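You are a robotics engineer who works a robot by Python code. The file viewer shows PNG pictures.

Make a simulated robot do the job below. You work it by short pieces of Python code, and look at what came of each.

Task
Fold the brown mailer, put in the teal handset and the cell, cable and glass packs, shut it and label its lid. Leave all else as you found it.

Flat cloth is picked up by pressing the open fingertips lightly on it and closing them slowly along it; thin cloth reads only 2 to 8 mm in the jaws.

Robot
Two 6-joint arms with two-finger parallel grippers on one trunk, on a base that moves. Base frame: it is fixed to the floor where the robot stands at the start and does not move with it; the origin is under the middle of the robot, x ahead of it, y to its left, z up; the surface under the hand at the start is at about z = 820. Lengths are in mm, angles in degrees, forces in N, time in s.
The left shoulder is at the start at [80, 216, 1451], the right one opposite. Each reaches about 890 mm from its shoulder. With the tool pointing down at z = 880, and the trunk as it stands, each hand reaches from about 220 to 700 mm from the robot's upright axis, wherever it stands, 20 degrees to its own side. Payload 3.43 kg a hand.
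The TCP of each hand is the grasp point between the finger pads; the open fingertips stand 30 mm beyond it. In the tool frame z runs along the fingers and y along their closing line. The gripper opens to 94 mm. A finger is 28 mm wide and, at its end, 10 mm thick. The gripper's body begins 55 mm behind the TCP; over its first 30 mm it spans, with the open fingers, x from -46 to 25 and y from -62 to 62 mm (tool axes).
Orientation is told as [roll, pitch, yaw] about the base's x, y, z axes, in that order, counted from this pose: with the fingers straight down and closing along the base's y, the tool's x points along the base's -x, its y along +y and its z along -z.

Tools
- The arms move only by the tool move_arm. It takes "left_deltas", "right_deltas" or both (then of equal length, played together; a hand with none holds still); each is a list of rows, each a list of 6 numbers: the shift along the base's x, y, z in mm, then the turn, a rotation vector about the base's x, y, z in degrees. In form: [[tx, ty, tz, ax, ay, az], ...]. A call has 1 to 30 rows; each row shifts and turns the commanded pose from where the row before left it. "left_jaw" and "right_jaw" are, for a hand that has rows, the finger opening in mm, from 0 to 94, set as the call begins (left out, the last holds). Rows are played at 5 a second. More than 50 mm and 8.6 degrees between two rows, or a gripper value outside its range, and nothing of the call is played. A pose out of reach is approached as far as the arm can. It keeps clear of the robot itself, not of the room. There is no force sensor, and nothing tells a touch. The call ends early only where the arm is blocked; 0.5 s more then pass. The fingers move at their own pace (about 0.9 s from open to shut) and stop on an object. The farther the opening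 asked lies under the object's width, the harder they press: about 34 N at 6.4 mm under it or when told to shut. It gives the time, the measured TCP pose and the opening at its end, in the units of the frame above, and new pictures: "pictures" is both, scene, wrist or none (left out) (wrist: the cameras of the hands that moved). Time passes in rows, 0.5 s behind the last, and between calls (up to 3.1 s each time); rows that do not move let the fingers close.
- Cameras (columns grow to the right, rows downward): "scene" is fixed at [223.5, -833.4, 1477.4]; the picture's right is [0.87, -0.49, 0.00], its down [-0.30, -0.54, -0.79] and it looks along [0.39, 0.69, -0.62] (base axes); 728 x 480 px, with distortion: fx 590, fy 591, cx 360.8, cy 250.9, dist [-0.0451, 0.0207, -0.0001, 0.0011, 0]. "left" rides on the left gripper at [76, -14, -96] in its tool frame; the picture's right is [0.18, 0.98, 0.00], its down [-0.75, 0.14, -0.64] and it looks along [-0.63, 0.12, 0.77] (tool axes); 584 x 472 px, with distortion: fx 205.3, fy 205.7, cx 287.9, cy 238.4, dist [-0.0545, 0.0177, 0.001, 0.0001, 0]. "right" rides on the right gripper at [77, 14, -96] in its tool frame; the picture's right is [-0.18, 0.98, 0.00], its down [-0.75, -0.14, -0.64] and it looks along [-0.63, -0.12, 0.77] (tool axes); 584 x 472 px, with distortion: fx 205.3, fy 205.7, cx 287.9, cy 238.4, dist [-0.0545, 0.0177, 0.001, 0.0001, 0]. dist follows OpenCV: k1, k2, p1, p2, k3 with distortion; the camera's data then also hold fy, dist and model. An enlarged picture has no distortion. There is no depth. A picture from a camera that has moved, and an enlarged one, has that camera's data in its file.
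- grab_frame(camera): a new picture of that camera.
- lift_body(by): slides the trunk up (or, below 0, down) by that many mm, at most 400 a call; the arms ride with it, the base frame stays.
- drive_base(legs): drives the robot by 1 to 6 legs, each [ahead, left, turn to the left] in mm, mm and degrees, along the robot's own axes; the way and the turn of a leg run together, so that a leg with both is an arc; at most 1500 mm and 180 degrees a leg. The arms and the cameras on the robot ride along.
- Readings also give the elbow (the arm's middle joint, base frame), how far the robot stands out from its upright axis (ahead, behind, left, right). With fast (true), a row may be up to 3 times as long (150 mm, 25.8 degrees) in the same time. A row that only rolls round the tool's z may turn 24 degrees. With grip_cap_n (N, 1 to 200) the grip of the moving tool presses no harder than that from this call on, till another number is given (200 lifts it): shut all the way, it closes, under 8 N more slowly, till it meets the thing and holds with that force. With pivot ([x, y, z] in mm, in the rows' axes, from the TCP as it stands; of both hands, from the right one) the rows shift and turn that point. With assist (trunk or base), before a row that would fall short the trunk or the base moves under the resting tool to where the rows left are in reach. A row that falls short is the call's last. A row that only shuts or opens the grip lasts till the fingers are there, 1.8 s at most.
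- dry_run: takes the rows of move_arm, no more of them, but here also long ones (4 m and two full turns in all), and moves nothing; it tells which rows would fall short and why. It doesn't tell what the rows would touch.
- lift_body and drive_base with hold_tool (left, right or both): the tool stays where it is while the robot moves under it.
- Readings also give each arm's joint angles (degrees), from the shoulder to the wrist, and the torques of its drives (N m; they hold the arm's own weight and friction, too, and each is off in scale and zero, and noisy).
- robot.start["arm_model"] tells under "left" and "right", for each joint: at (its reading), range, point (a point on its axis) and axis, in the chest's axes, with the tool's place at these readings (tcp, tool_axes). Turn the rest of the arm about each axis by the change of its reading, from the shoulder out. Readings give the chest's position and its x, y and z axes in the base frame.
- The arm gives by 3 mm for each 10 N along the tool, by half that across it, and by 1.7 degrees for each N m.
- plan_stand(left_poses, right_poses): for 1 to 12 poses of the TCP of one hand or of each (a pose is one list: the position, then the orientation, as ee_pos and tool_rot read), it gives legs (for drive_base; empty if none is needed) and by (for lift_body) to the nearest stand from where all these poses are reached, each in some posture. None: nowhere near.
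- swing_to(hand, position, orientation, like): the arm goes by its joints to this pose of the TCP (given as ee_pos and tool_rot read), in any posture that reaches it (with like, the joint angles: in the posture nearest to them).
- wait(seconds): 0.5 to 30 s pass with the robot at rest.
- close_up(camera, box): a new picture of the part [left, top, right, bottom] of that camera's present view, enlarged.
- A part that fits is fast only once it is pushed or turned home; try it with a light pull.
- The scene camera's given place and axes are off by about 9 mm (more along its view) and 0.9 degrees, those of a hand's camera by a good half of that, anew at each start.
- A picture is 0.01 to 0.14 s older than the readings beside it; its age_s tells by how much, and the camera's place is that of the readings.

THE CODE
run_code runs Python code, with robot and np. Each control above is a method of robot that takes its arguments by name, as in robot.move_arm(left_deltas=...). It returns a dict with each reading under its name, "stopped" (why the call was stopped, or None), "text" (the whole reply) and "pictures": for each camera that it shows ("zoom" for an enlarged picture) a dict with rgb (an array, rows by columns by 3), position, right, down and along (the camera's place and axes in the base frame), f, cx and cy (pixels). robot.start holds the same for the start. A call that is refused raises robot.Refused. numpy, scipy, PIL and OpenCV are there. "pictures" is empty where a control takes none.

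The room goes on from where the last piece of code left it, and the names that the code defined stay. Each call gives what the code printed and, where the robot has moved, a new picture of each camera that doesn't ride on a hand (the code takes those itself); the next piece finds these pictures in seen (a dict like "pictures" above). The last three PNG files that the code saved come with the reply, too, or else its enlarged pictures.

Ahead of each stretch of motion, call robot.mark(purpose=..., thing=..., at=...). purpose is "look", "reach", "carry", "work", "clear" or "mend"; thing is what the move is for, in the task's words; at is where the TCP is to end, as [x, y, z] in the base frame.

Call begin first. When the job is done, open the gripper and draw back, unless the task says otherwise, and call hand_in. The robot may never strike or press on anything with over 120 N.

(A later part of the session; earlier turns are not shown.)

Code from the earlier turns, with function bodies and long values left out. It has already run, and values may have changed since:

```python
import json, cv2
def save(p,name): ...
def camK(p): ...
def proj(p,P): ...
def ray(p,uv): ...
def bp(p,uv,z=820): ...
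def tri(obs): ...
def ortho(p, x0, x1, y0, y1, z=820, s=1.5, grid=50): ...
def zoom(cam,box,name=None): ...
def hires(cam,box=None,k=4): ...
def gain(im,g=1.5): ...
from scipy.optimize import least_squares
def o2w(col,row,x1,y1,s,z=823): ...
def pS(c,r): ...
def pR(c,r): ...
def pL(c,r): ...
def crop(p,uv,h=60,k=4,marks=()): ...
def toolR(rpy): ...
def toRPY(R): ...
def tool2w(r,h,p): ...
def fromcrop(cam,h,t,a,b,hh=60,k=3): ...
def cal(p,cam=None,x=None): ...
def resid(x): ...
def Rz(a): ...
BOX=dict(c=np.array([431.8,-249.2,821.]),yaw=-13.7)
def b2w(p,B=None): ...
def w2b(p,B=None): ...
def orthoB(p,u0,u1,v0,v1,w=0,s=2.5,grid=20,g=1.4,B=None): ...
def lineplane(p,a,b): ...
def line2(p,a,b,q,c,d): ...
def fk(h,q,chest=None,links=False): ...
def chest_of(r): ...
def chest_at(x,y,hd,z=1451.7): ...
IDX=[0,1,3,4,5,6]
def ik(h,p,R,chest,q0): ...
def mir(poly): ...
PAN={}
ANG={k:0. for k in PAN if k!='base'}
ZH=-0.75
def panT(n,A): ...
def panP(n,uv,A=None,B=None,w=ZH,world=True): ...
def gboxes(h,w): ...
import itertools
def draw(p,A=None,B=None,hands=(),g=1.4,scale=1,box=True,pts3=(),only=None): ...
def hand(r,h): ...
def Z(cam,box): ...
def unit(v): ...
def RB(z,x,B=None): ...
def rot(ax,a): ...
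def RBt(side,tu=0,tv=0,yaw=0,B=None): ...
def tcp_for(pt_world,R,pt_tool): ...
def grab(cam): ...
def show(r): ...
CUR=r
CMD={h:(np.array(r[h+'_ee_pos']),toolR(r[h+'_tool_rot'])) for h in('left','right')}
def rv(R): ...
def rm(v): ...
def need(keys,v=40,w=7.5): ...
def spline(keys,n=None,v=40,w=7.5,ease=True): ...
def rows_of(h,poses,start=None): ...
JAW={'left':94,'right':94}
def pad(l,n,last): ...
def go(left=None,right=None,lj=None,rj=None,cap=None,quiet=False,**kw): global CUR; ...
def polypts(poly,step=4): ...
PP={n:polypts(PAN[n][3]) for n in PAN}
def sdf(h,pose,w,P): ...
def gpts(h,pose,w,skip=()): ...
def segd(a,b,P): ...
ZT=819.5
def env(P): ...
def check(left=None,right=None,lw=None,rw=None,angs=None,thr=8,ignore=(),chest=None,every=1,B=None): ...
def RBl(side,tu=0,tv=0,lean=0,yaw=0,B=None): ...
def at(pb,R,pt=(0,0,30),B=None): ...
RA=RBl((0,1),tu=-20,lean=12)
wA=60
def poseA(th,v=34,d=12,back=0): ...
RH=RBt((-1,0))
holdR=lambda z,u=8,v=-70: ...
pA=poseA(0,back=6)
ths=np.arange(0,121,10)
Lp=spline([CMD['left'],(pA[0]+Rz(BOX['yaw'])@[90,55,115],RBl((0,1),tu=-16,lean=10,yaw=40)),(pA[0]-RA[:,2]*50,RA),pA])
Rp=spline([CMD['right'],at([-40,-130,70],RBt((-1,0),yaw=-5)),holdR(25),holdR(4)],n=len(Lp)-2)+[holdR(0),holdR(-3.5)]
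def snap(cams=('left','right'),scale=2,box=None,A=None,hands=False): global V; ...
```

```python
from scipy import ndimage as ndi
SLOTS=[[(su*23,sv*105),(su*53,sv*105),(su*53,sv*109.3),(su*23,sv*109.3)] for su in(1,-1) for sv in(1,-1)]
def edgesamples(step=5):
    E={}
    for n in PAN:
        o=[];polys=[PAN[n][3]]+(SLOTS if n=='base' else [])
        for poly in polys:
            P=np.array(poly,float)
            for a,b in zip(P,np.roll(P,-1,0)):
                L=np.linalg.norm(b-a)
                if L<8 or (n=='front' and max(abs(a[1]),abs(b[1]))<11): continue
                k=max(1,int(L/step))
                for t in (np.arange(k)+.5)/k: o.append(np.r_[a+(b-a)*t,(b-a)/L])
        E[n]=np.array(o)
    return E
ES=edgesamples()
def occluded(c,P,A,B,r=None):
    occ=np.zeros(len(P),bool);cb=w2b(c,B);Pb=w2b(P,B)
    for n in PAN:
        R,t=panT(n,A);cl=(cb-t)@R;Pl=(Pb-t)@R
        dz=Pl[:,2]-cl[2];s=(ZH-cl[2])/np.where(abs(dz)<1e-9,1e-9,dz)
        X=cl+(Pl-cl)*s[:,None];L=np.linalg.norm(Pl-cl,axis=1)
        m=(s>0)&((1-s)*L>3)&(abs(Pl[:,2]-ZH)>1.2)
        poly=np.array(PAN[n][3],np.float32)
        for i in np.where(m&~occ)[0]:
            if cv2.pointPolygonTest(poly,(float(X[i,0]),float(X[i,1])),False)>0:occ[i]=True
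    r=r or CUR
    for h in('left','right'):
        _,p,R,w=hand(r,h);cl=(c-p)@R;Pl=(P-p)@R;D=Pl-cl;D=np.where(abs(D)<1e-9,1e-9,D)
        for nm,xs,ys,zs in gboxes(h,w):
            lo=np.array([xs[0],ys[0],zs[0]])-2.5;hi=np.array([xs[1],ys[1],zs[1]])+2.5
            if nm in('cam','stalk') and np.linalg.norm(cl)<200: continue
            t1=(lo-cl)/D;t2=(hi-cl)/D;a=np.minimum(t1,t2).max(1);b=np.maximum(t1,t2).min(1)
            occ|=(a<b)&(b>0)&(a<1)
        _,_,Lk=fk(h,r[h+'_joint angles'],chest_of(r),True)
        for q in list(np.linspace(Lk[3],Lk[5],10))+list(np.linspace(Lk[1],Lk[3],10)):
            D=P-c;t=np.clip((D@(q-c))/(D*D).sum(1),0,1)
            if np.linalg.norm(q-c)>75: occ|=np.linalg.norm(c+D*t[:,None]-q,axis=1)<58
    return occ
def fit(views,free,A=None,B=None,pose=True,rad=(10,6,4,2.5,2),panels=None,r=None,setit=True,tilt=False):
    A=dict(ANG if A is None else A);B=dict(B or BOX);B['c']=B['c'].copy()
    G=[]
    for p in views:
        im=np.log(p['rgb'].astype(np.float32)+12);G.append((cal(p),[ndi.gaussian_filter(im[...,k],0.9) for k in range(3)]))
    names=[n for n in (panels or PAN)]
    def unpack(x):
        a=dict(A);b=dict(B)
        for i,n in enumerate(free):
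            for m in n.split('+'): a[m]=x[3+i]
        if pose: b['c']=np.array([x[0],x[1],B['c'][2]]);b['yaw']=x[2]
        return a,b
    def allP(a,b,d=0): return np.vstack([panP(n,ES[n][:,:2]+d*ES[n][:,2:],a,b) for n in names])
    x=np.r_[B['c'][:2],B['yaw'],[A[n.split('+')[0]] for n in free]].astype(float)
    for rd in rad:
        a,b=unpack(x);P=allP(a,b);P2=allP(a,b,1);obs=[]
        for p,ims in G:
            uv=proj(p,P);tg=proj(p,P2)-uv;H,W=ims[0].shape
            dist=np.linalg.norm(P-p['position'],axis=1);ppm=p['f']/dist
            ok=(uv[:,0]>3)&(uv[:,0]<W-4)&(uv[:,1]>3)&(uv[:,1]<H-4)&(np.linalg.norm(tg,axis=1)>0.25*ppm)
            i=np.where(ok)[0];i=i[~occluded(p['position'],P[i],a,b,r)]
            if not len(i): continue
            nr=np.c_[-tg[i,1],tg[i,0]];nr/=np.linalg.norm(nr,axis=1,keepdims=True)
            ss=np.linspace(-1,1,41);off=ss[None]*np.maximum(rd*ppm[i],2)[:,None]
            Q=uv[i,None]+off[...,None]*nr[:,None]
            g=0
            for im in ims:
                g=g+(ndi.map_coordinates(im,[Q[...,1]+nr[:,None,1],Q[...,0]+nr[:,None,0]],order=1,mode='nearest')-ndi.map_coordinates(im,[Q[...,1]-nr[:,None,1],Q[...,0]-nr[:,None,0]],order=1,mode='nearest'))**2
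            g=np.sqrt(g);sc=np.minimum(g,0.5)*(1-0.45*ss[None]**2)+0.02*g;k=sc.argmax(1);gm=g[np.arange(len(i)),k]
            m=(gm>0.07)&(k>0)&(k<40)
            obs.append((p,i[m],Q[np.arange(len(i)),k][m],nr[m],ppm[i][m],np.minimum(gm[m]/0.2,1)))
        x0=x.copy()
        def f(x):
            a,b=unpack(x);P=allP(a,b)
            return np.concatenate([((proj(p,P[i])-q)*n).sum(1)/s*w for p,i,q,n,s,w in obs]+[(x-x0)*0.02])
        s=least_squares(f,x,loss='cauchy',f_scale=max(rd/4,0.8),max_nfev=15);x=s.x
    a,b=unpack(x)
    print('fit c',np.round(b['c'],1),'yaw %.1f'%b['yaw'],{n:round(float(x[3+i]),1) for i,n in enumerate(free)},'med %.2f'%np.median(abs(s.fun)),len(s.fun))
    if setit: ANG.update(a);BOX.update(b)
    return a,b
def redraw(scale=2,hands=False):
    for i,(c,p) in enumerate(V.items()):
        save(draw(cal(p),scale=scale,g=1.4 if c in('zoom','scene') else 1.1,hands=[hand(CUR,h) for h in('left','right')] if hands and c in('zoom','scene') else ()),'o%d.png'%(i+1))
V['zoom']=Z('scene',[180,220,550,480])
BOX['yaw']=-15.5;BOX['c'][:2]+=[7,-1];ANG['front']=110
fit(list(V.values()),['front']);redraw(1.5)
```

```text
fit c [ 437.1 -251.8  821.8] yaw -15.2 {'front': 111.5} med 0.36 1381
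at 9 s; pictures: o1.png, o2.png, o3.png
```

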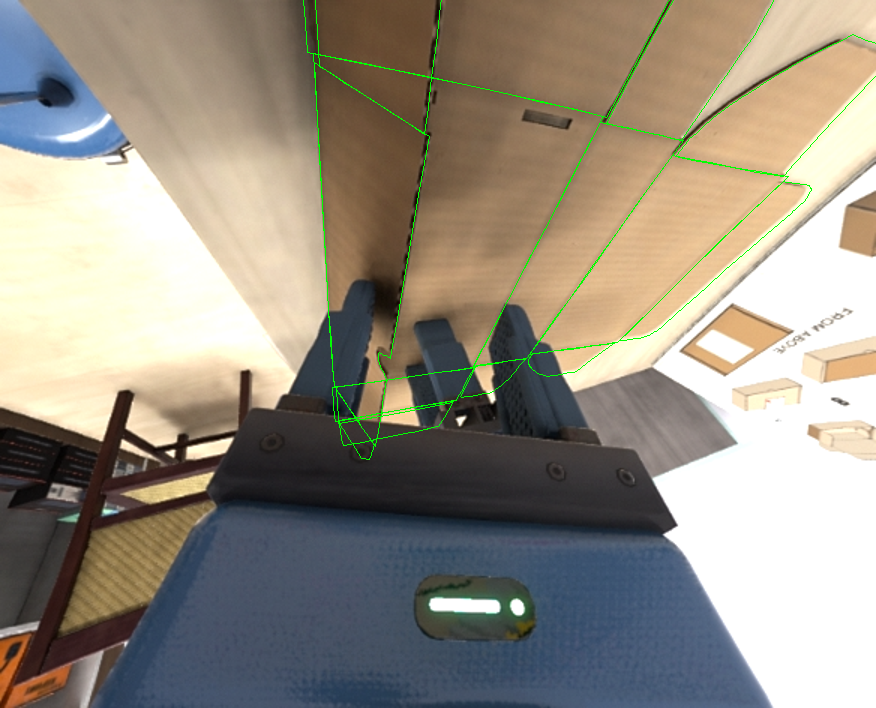

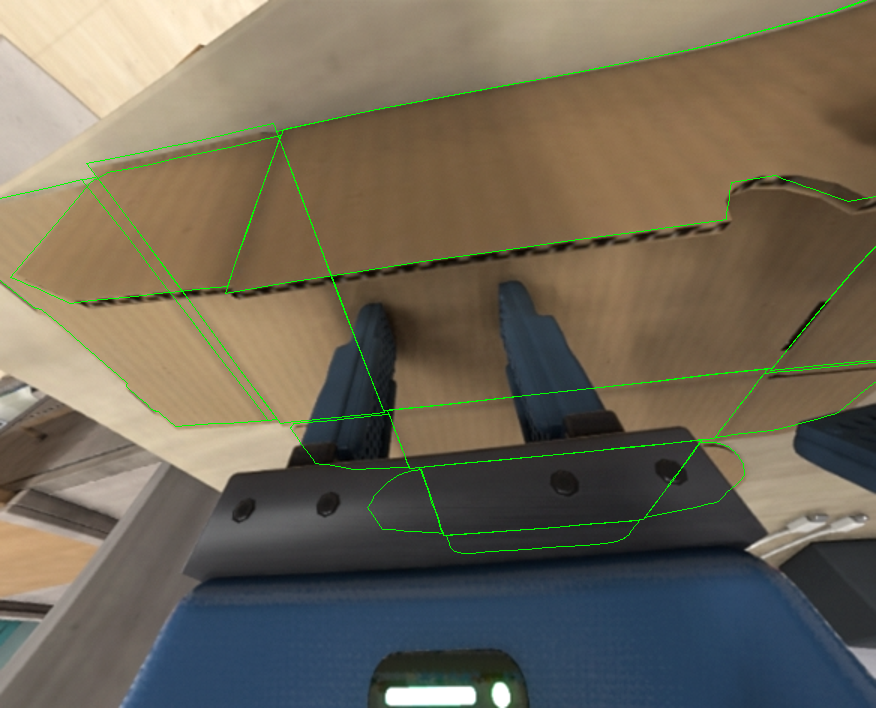

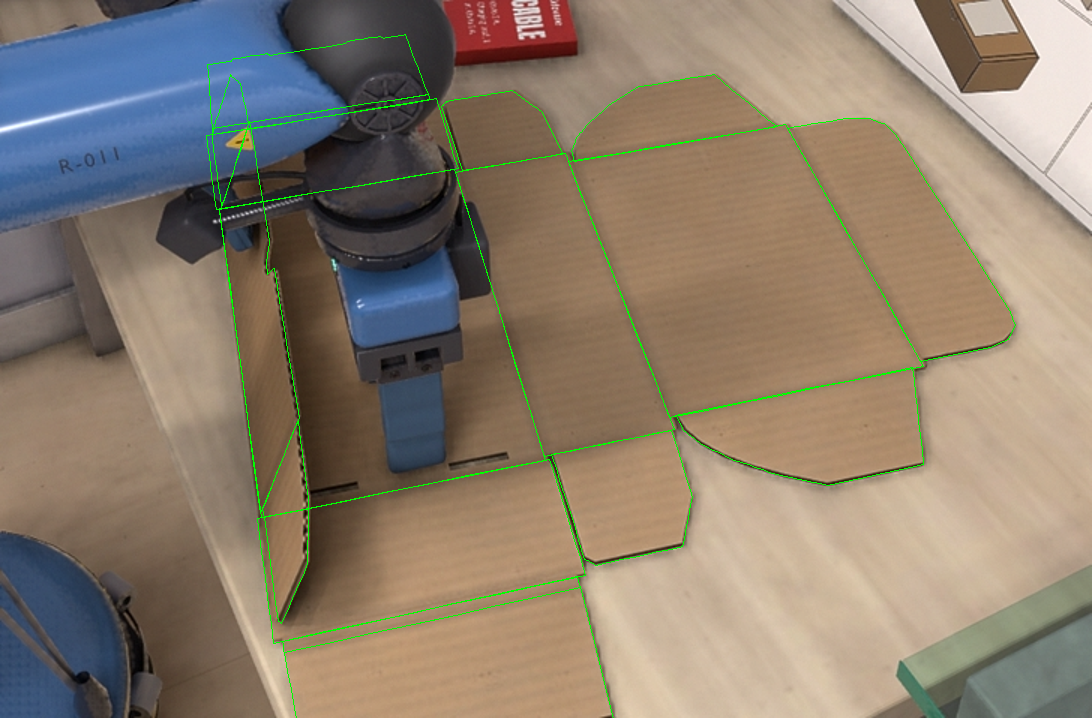

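```python
r=go([poseA(t) for t in (102,88,74,62)])
snap(box=[180,220,550,480]);ANG['front']=75
fit(list(V.values()),['front'],rad=(20,10,6,4,2.5,2));redraw(1.5)
```

```text
t 10.3 stopped None
  left [ 368.9 -194.7  907.2] [20.5, -11.2, -107.9] w 59.9 B [-80.9  37.2  85.4] err [ 0.8 -1.4 -1.2] rot 0.1 
     q [-31.1, -8.5, 0.0, 115.7, -7.8, -85.4, -41.3] tq [0.87, 5.04, 1.21, 5.82, -0.45, 0.72, 0.07]
  right [ 426.  -317.6  852.1] [0.1, -0.3, -13.8] w 49.7 B [  6.5 -66.4  30.3] err [3.  1.5 4.6] rot 0.3 
     q [-23.0, 22.2, 0.0, 70.4, 0.0, -92.4, 2.5] tq [-0.31, 8.98, -0.44, 2.2, -0.05, -0.29, 0.03]
  chest [-1.4, 1.9, 1399.8] [-1.5, -1.2, -34.4]
fit c [ 438.7 -251.9  821.8] yaw -15.2 {'front': 60.7} med 0.36 1595
at 10 s; pictures: scene, o1.png, o2.png, o3.png
```

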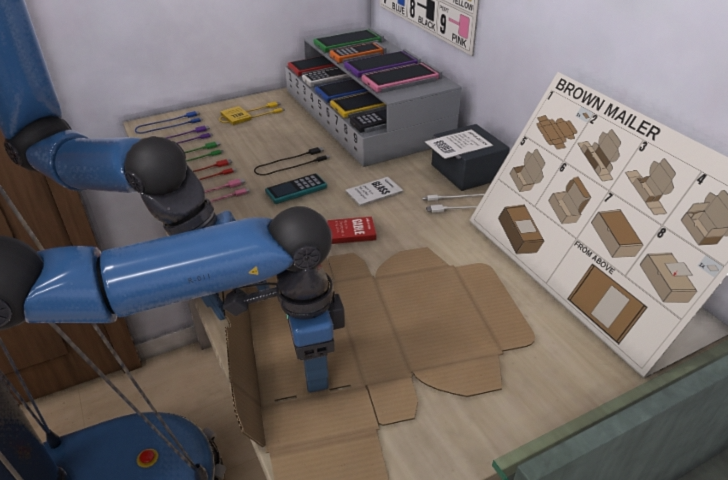

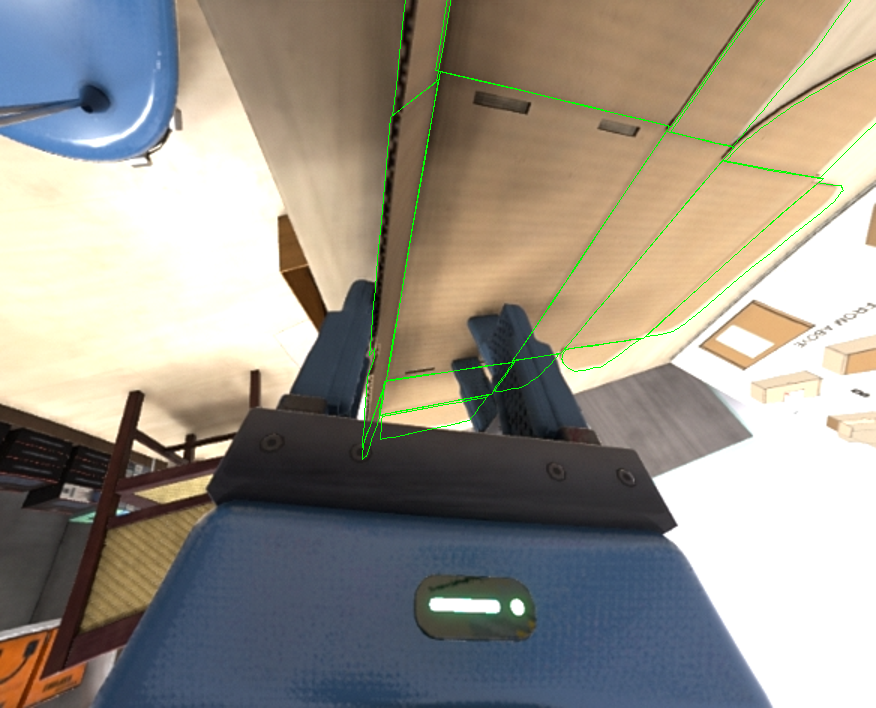

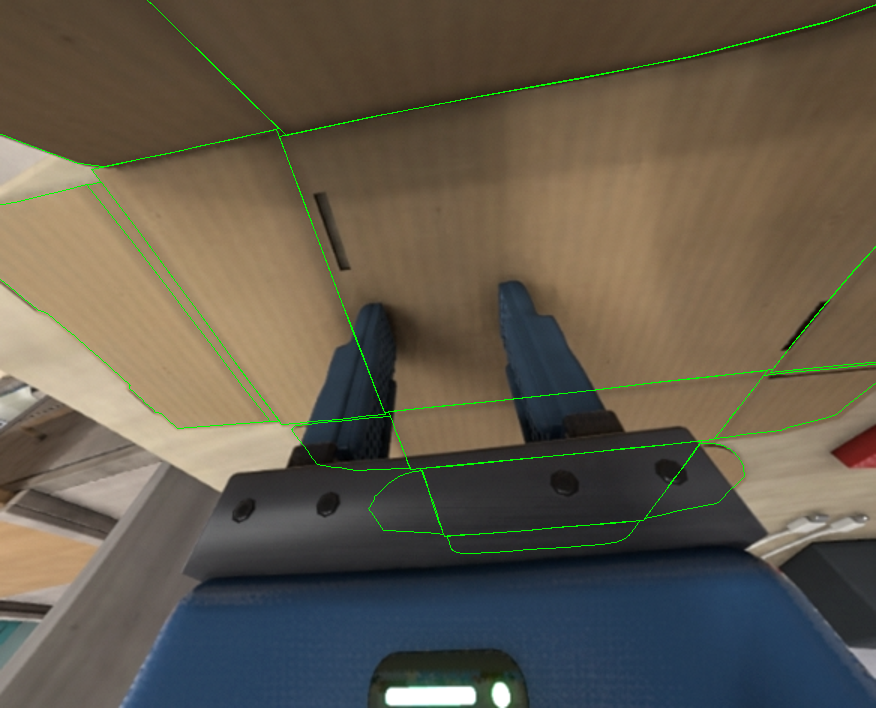

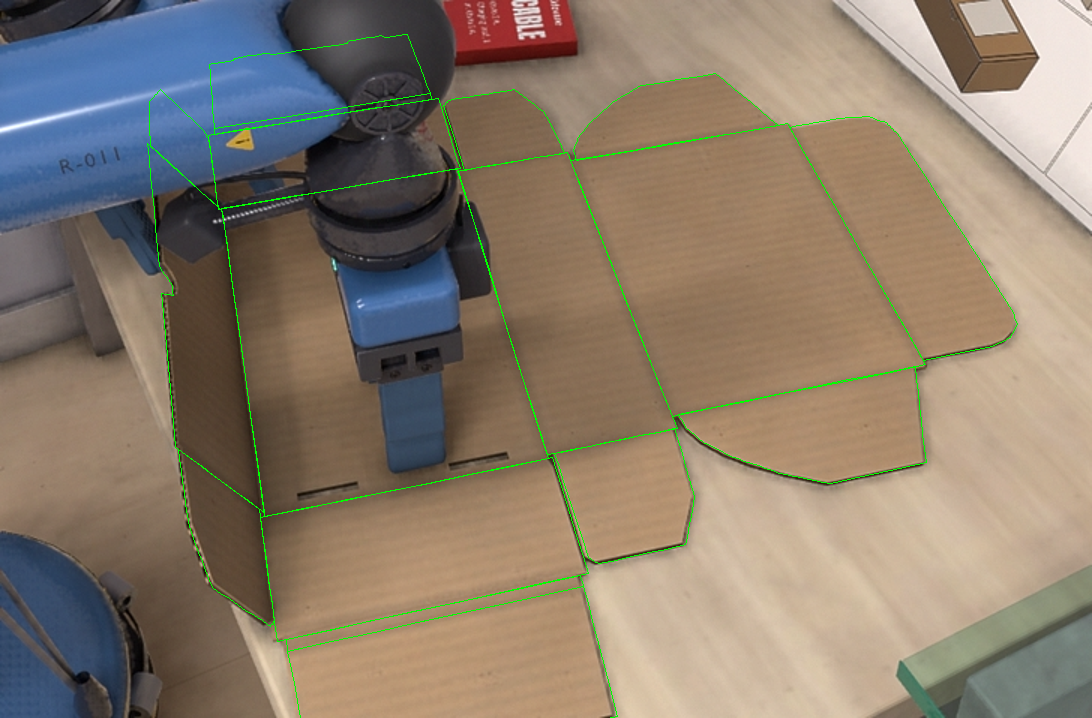

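```python
def meas(h,r=None): 
    x=hand(r or CUR,h);return (x[1],x[2])
print(sdf('left',meas('left'),60,panP('front',PP['front'])))
z=Z('left',[190,160,330,300]);save(z,'o1.png')
z=Z('scene',[190,270,270,330]);save(gain(z['rgb']),'o2.png')
```

```text
(np.float64(-0.46014661386627154), 'tip')
at 10 s; pictures: o1.png, o2.png
```

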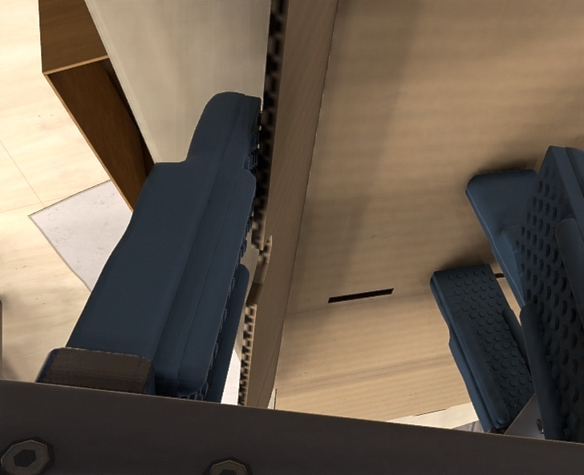

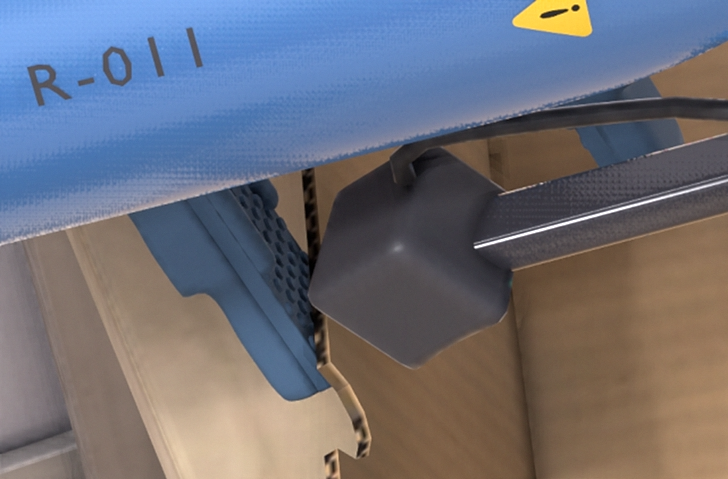

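```python
r=go([poseA(t) for t in (48,34)])
snap(box=[180,220,550,480]);ANG['front']=45
fit(list(V.values()),['front'],rad=(20,10,6,4,2.5,2));redraw(1.5)
print(sdf('left',meas('left'),60,panP('front',PP['front'])))
```

```text
t 11.1 stopped None
  left [ 346.8 -186.7  885.7] [20.5, -11.2, -107.9] w 59.9 B [-105.7   38.8   63.9] err [ 0.9  0.3 -0.1] rot 0.1 
     q [-34.6, -11.4, 0.0, 114.3, -9.2, -81.6, -37.3] tq [0.77, 4.18, 1.19, 6.16, -0.4, 0.6, 0.08]
  right [ 426.  -317.6  852.1] [0.1, -0.3, -13.8] w 49.7 B [  5.  -66.8  30.3] err [3.  1.5 4.6] rot 0.3 
     q [-23.0, 22.2, 0.0, 70.5, 0.0, -92.4, 2.5] tq [0.19, 8.75, -0.11, 2.66, -0.07, -0.26, 0.06]
  chest [-1.3, 1.9, 1399.8] [-1.5, -1.2, -34.4]
fit c [ 438.7 -251.9  821.8] yaw -15.2 {'front': 51.2} med 0.38 1552
(np.float64(17.945869395603808), 'tip')
at 11 s; pictures: scene, o1.png, o2.png, o3.png
```

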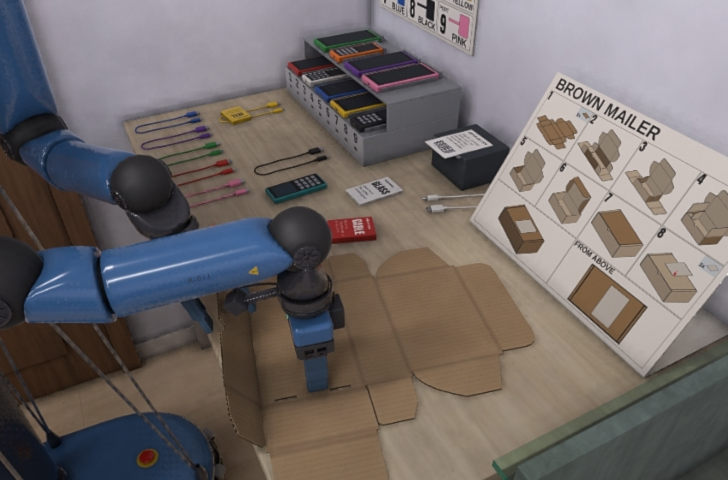

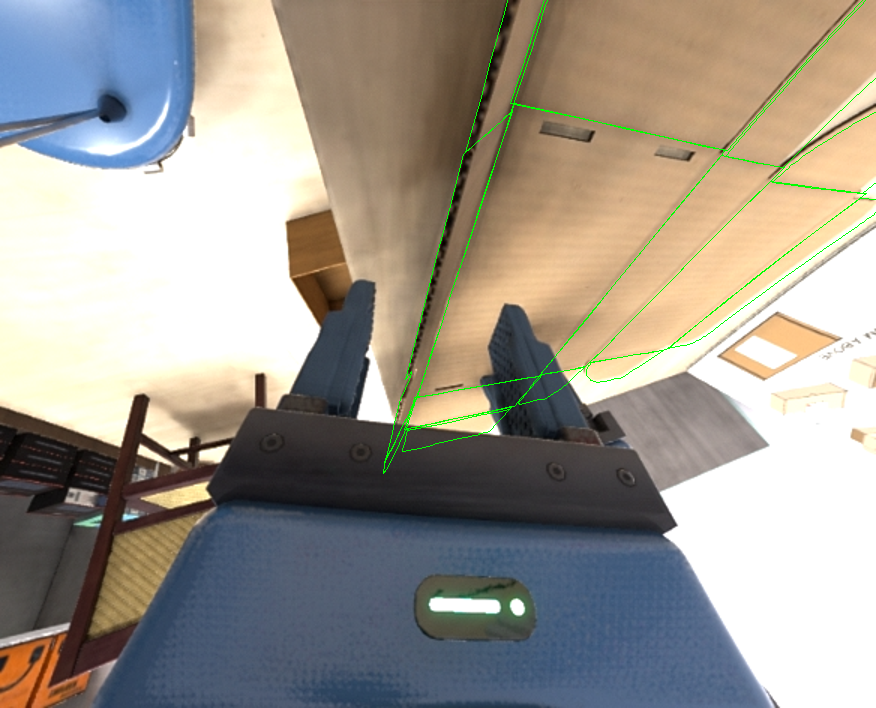

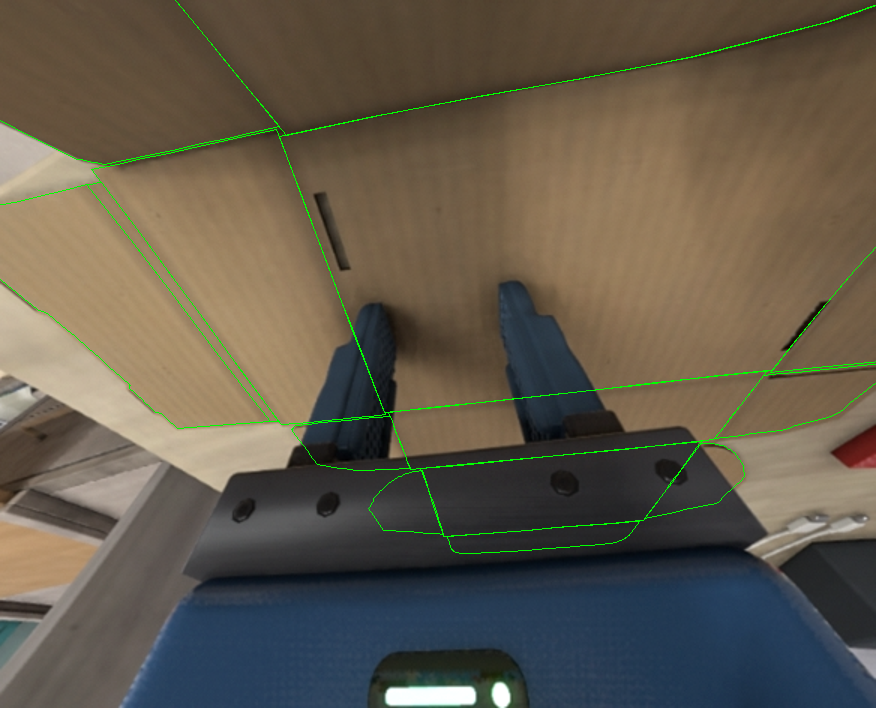

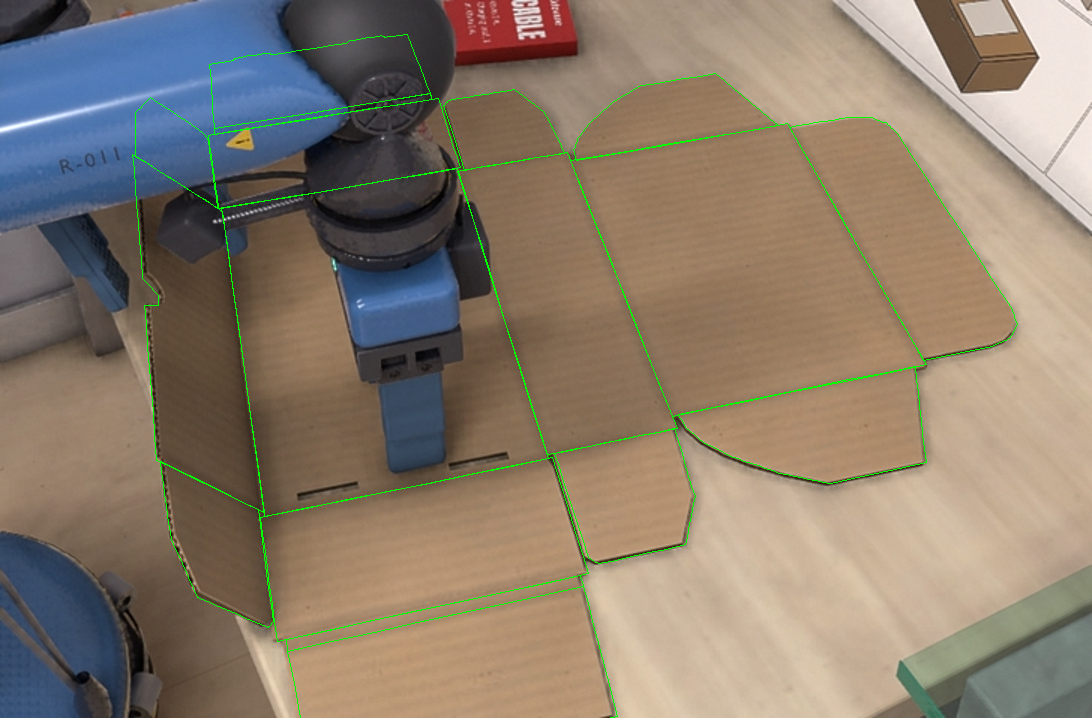

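```python
RA=RBl((0,1),tu=-20,lean=12)
def poseA(th,v=34,a=57):
    t=np.radians(th);n=np.array([-np.sin(t),0,-np.cos(t)])
    if th<=70: return at(np.array([-71-69*np.cos(t),v,69*np.sin(t)+ZH])+n*1,RA,(0,-wA/2,30-(69-a)))
    return at(np.array([-71-a*np.cos(t),v,a*np.sin(t)+ZH])+n*(1+3*np.sin(t-np.radians(70))),RA,(0,-wA/2,30))
ths=(50,70,92,114,132,144,150)
check([poseA(t) for t in ths],angs=[dict(ANG,front=t) for t in ths],ignore=('base',))
r=go([poseA(t) for t in ths])
snap(box=[180,220,550,480]);ANG['front']=148
fit(list(V.values()),['front']);redraw(1.5)
```

```text
0 |L J[-32 -10 116  -8 -84 -42] front:tip 0.9 |R J[-23  22  70   0 -92   2] table -2.0
 1 |L J[-29  -7 116  -6 -86 -45] front:tip 1.0 |R J[-23  22  70   0 -92   2] table -2.0 |hands 32
 2 |L J[-26  -5 114  -5 -86 -48] front:tip 2.0 |R J[-23  22  70   0 -92   2] table -2.0 |hands 34
 3 |L J[-23  -3 111  -4 -85 -50] front:tip 2.2 |R J[-23  22  70   0 -92   2] table -2.0 |hands 33
 4 |L J[-22  -1 108  -4 -84 -52] front:tip 1.9 |R J[-23  22  70   0 -92   2] table -2.0 |hands 27
 5 |L J[-21  -1 106  -3 -82 -52] front:tip 1.7 |R J[-23  22  70   0 -92   2] front:fin 2.6 earFR:fin 6.4 table -2.0 |hands 23
 6 |L J[-21   0 104  -3 -81 -53] front:tip 1.6 |R J[-23  22  70   0 -92   2] front:fin -1.3 earFR:fin 2.7 table -2.0 |hands 23
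t 13.0 stopped None
  left [ 441.2 -210.6  896.2] [19.7, -11.2, -109.1] w 60.5 B [-8.4 40.5 74.4] err [-2.8  1.   5.4] rot 0.7 
     q [-20.4, -0.3, 0.0, 105.3, -2.6, -82.7, -52.6] tq [2.5, 7.09, 1.25, 2.78, -1.44, 1.58, -0.03]
  right [ 425.5 -317.5  852.2] [0.0, -0.6, -13.7] w 49.7 B [  4.5 -66.8  30.4] err [2.5 1.6 4.7] rot 0.6 
     q [-23.0, 22.2, 0.0, 70.3, 0.0, -92.1, 2.4] tq [-0.24, 8.16, -0.17, 2.36, 0.08, -0.83, 0.11]
  chest [-2.7, 1.0, 1400.8] [-1.6, -1.2, -34.4]
fit c [ 438.8 -251.6  821.8] yaw -15.8 {'front': 141.3} med 0.45 1354
at 14 s; pictures: scene, o1.png, o2.png, o3.png
```

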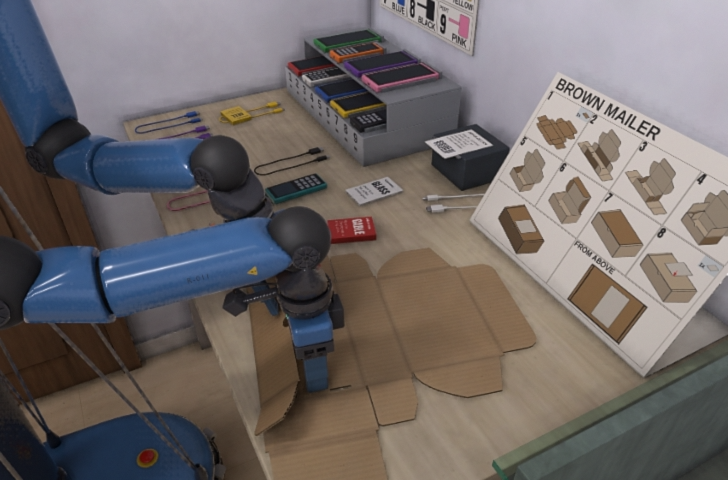

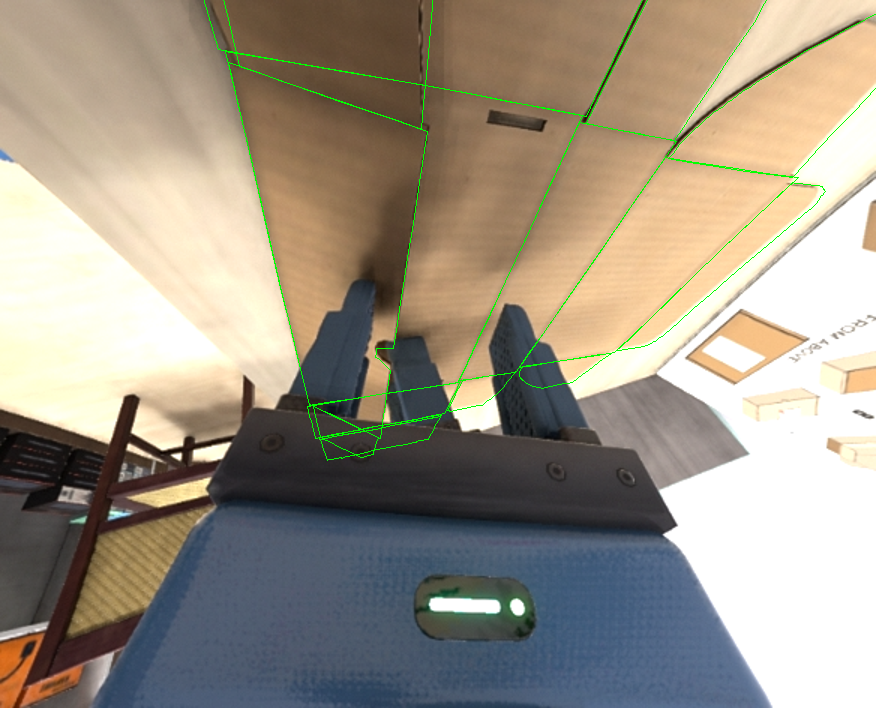

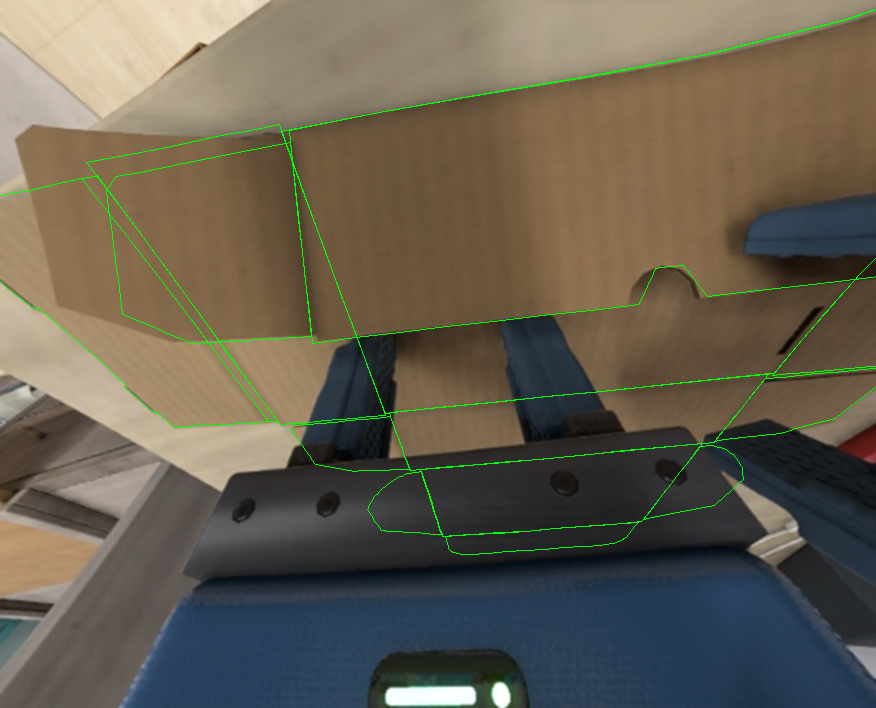

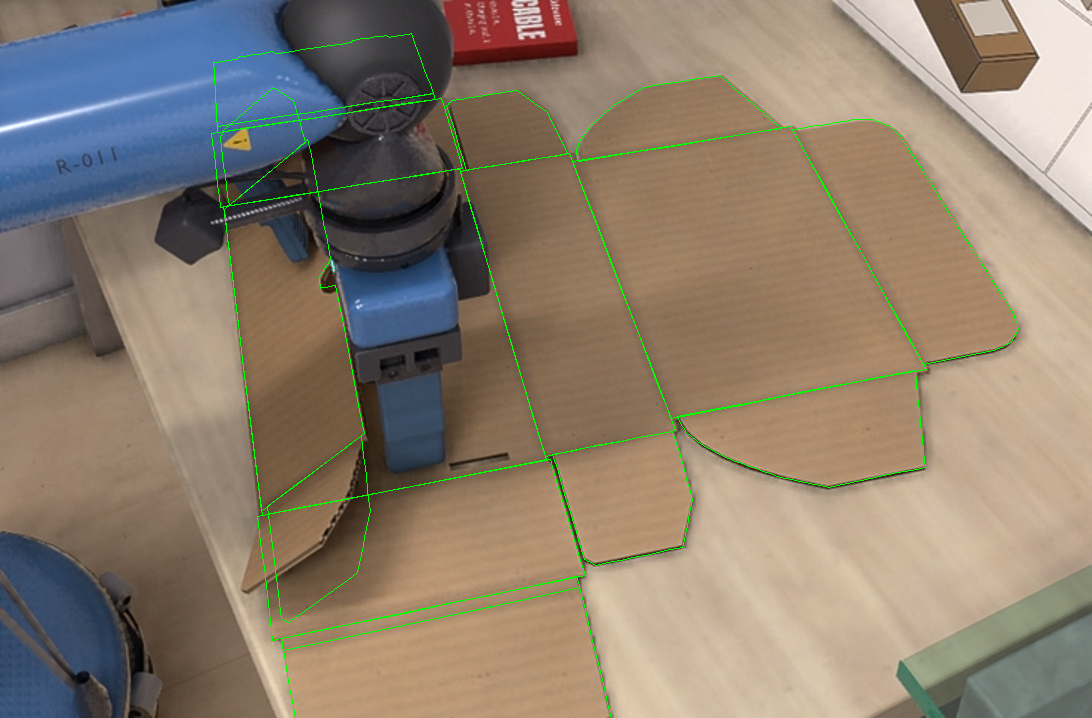

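```python
r=go([poseA(t) for t in (135,112,88,68,56)])
snap(box=[180,220,550,480]);ANG['front']=75
fit(list(V.values()),['front','earFR','earFL'],rad=(20,10,6,4,2.5,2));redraw(1.5)
print(sdf('left',meas('left'),60,panP('front',PP['front'])))
```

```text
t 15.3 stopped None
  left [ 364.5 -191.6  905.8] [20.6, -11.2, -109.4] w 60.1 B [-87.8  37.5  84. ] err [ 0.3 -0.6  1.3] rot 0.2 
     q [-31.2, -9.4, 0.0, 116.0, -7.4, -84.5, -42.5] tq [0.8, 5.11, 1.29, 5.63, -0.36, 0.64, 0.07]
  right [ 425.7 -317.5  852.1] [-0.1, -0.3, -13.7] w 49.7 B [  5.3 -67.   30.3] err [2.7 1.6 4.6] rot 0.3 
     q [-23.0, 22.2, 0.0, 70.5, 0.0, -92.5, 2.4] tq [-0.24, 9.04, -0.7, 2.67, -0.01, -0.16, 0.11]
  chest [-1.2, 0.2, 1400.6] [-1.5, -1.2, -34.4]
fit c [ 438.7 -251.9  821.8] yaw -15.8 {'front': 74.4, 'earFR': -6.4, 'earFL': -6.3} med 0.45 1636
(np.float64(20.774795923730302), 'tip')
at 15 s; pictures: scene, o1.png, o2.png, o3.png
```

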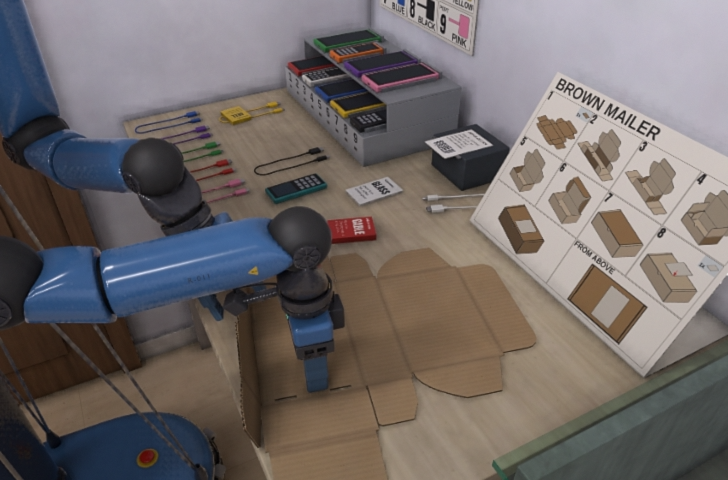

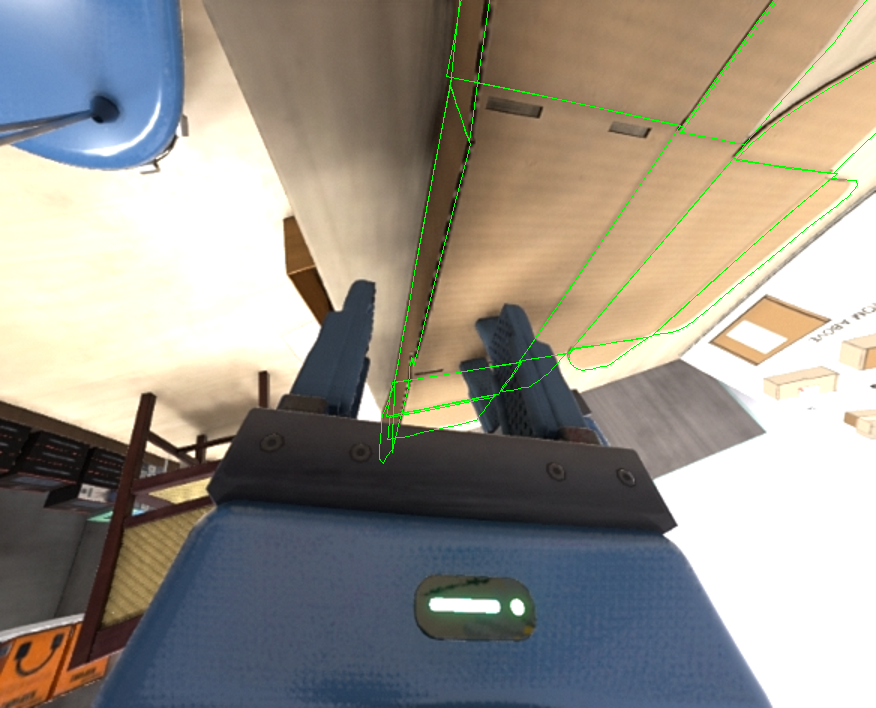

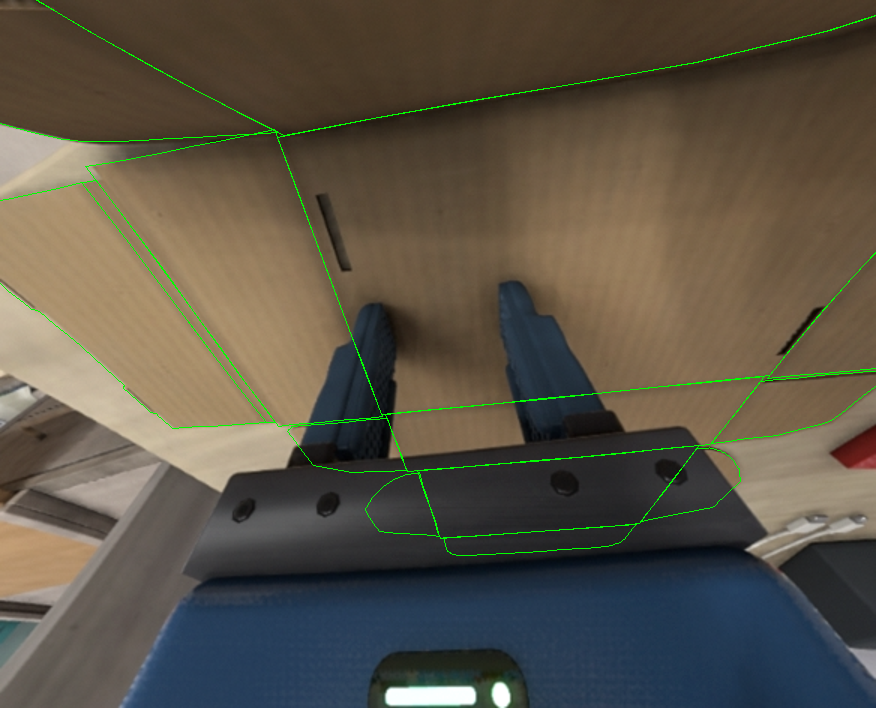

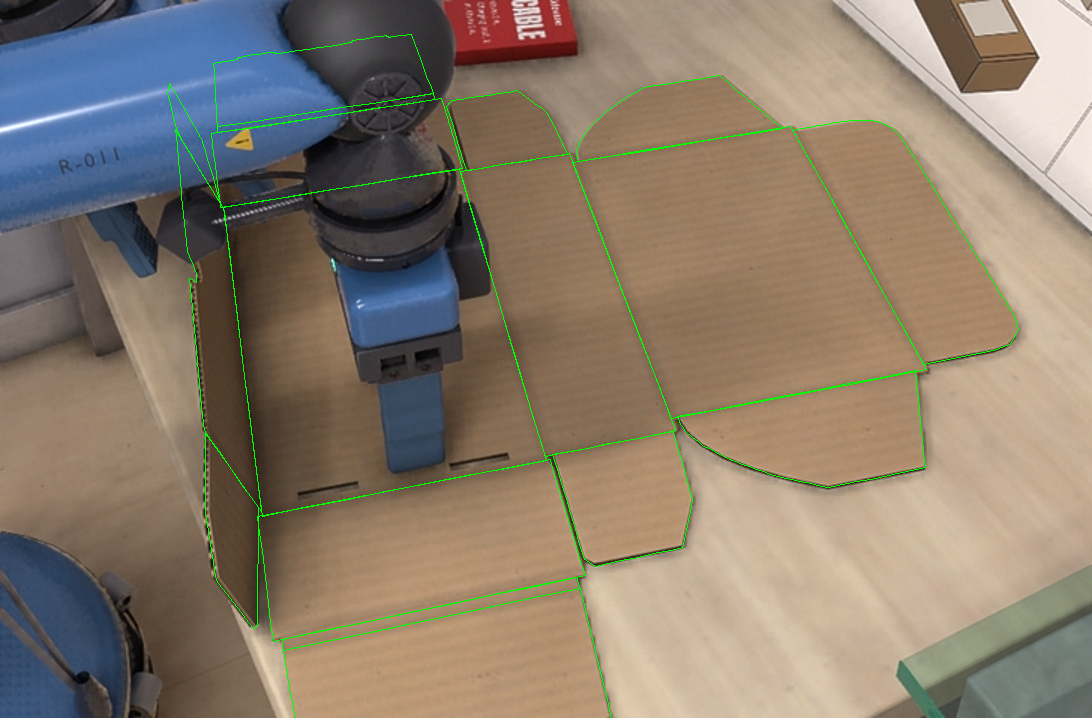

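```python
r=go([poseA(t) for t in (72,96,118,133,141)])
for k in range(3):
    CUR=robot.wait(seconds=4); print(CUR['t'],np.array(CUR['left_ee_pos'])-CMD['left'][0],CUR['left_joint torques'])
snap(box=[180,220,550,480]);ANG.update(front=138,earFR=-20,earFL=-20)
fit(list(V.values()),['front','earFR','earFL'],rad=(14,10,6,4,2.5,2))
r=go([poseA(t) for t in (128,108,88,72)])
snap(box=[180,220,550,480]);ANG.update(front=82,earFR=-8,earFL=-8)
fit(list(V.values()),['front','earFR','earFL'],rad=(20,10,6,4,2.5,2));redraw(1.5)
print(sdf('left',meas('left'),60,panP('front',PP['front'])))
```

```text
t 16.6 stopped None
  left [ 438.2 -209.7  899.4] [20.1, -11.3, -109.2] w 60.3 B [-11.9  40.4  77.6] err [-0.9  0.3  1.7] rot 0.3 
     q [-21.0, -1.1, 0.0, 106.7, -3.1, -82.9, -52.1] tq [2.26, 7.49, 1.3, 4.72, -1.07, 1.01, -0.03]
  right [ 425.6 -317.5  852.1] [0.0, -0.4, -13.7] w 49.7 B [  5.3 -66.7  30.3] err [2.6 1.6 4.6] rot 0.4 
     q [-23.0, 22.3, 0.0, 70.4, 0.0, -92.3, 2.4] tq [0.1, 9.68, -0.4, 1.78, -0.05, -0.5, 0.09]
  chest [-1.4, -0.3, 1401.0] [-1.6, -1.2, -34.4]
20.9 [-0.58  0.16  1.36] [1.71, 7.21, 1.3, 5.25, -1.13, 0.95, 0.01]
24.9 [-0.58  0.26  1.36] [1.75, 7.31, 1.28, 5.2, -1.12, 0.94, 0.01]
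28.9 [-0.48  0.26  1.36] [1.67, 7.25, 1.27, 5.25, -1.08, 0.95, 0.03]
fit c [ 438.2 -250.9  821.8] yaw -16.0 {'front': 137.3, 'earFR': -11.2, 'earFL': -9.9} med 0.39 1387
t 30.2 stopped None
  left [ 380.6 -190.7  912. ] [20.6, -11.2, -109.3] w 60.0 B [-71.9  42.1  90.2] err [ 0.1  1.6 -0.8] rot 0.2 
     q [-28.5, -7.9, 0.0, 116.0, -6.3, -85.7, -45.3] tq [0.74, 5.72, 1.23, 5.66, -0.37, 0.55, 0.07]
  right [ 425.6 -317.5  852.1] [0.1, -0.3, -13.7] w 49.7 B [  6.2 -67.5  30.3] err [2.6 1.6 4.6] rot 0.3 
     q [-23.0, 22.2, 0.0, 70.5, 0.0, -92.5, 2.4] tq [-0.22, 9.36, -0.2, 2.66, 0.01, -0.1, 0.08]
  chest [-1.1, 0.5, 1400.8] [-1.5, -1.2, -34.4]
fit c [ 438.4 -251.9  821.8] yaw -15.9 {'front': 79.9, 'earFR': -6.4, 'earFL': -7.7} med 0.41 1585
(np.float64(9.405793450941102), 'tip')
at 30 s; pictures: scene, o1.png, o2.png, o3.png
```

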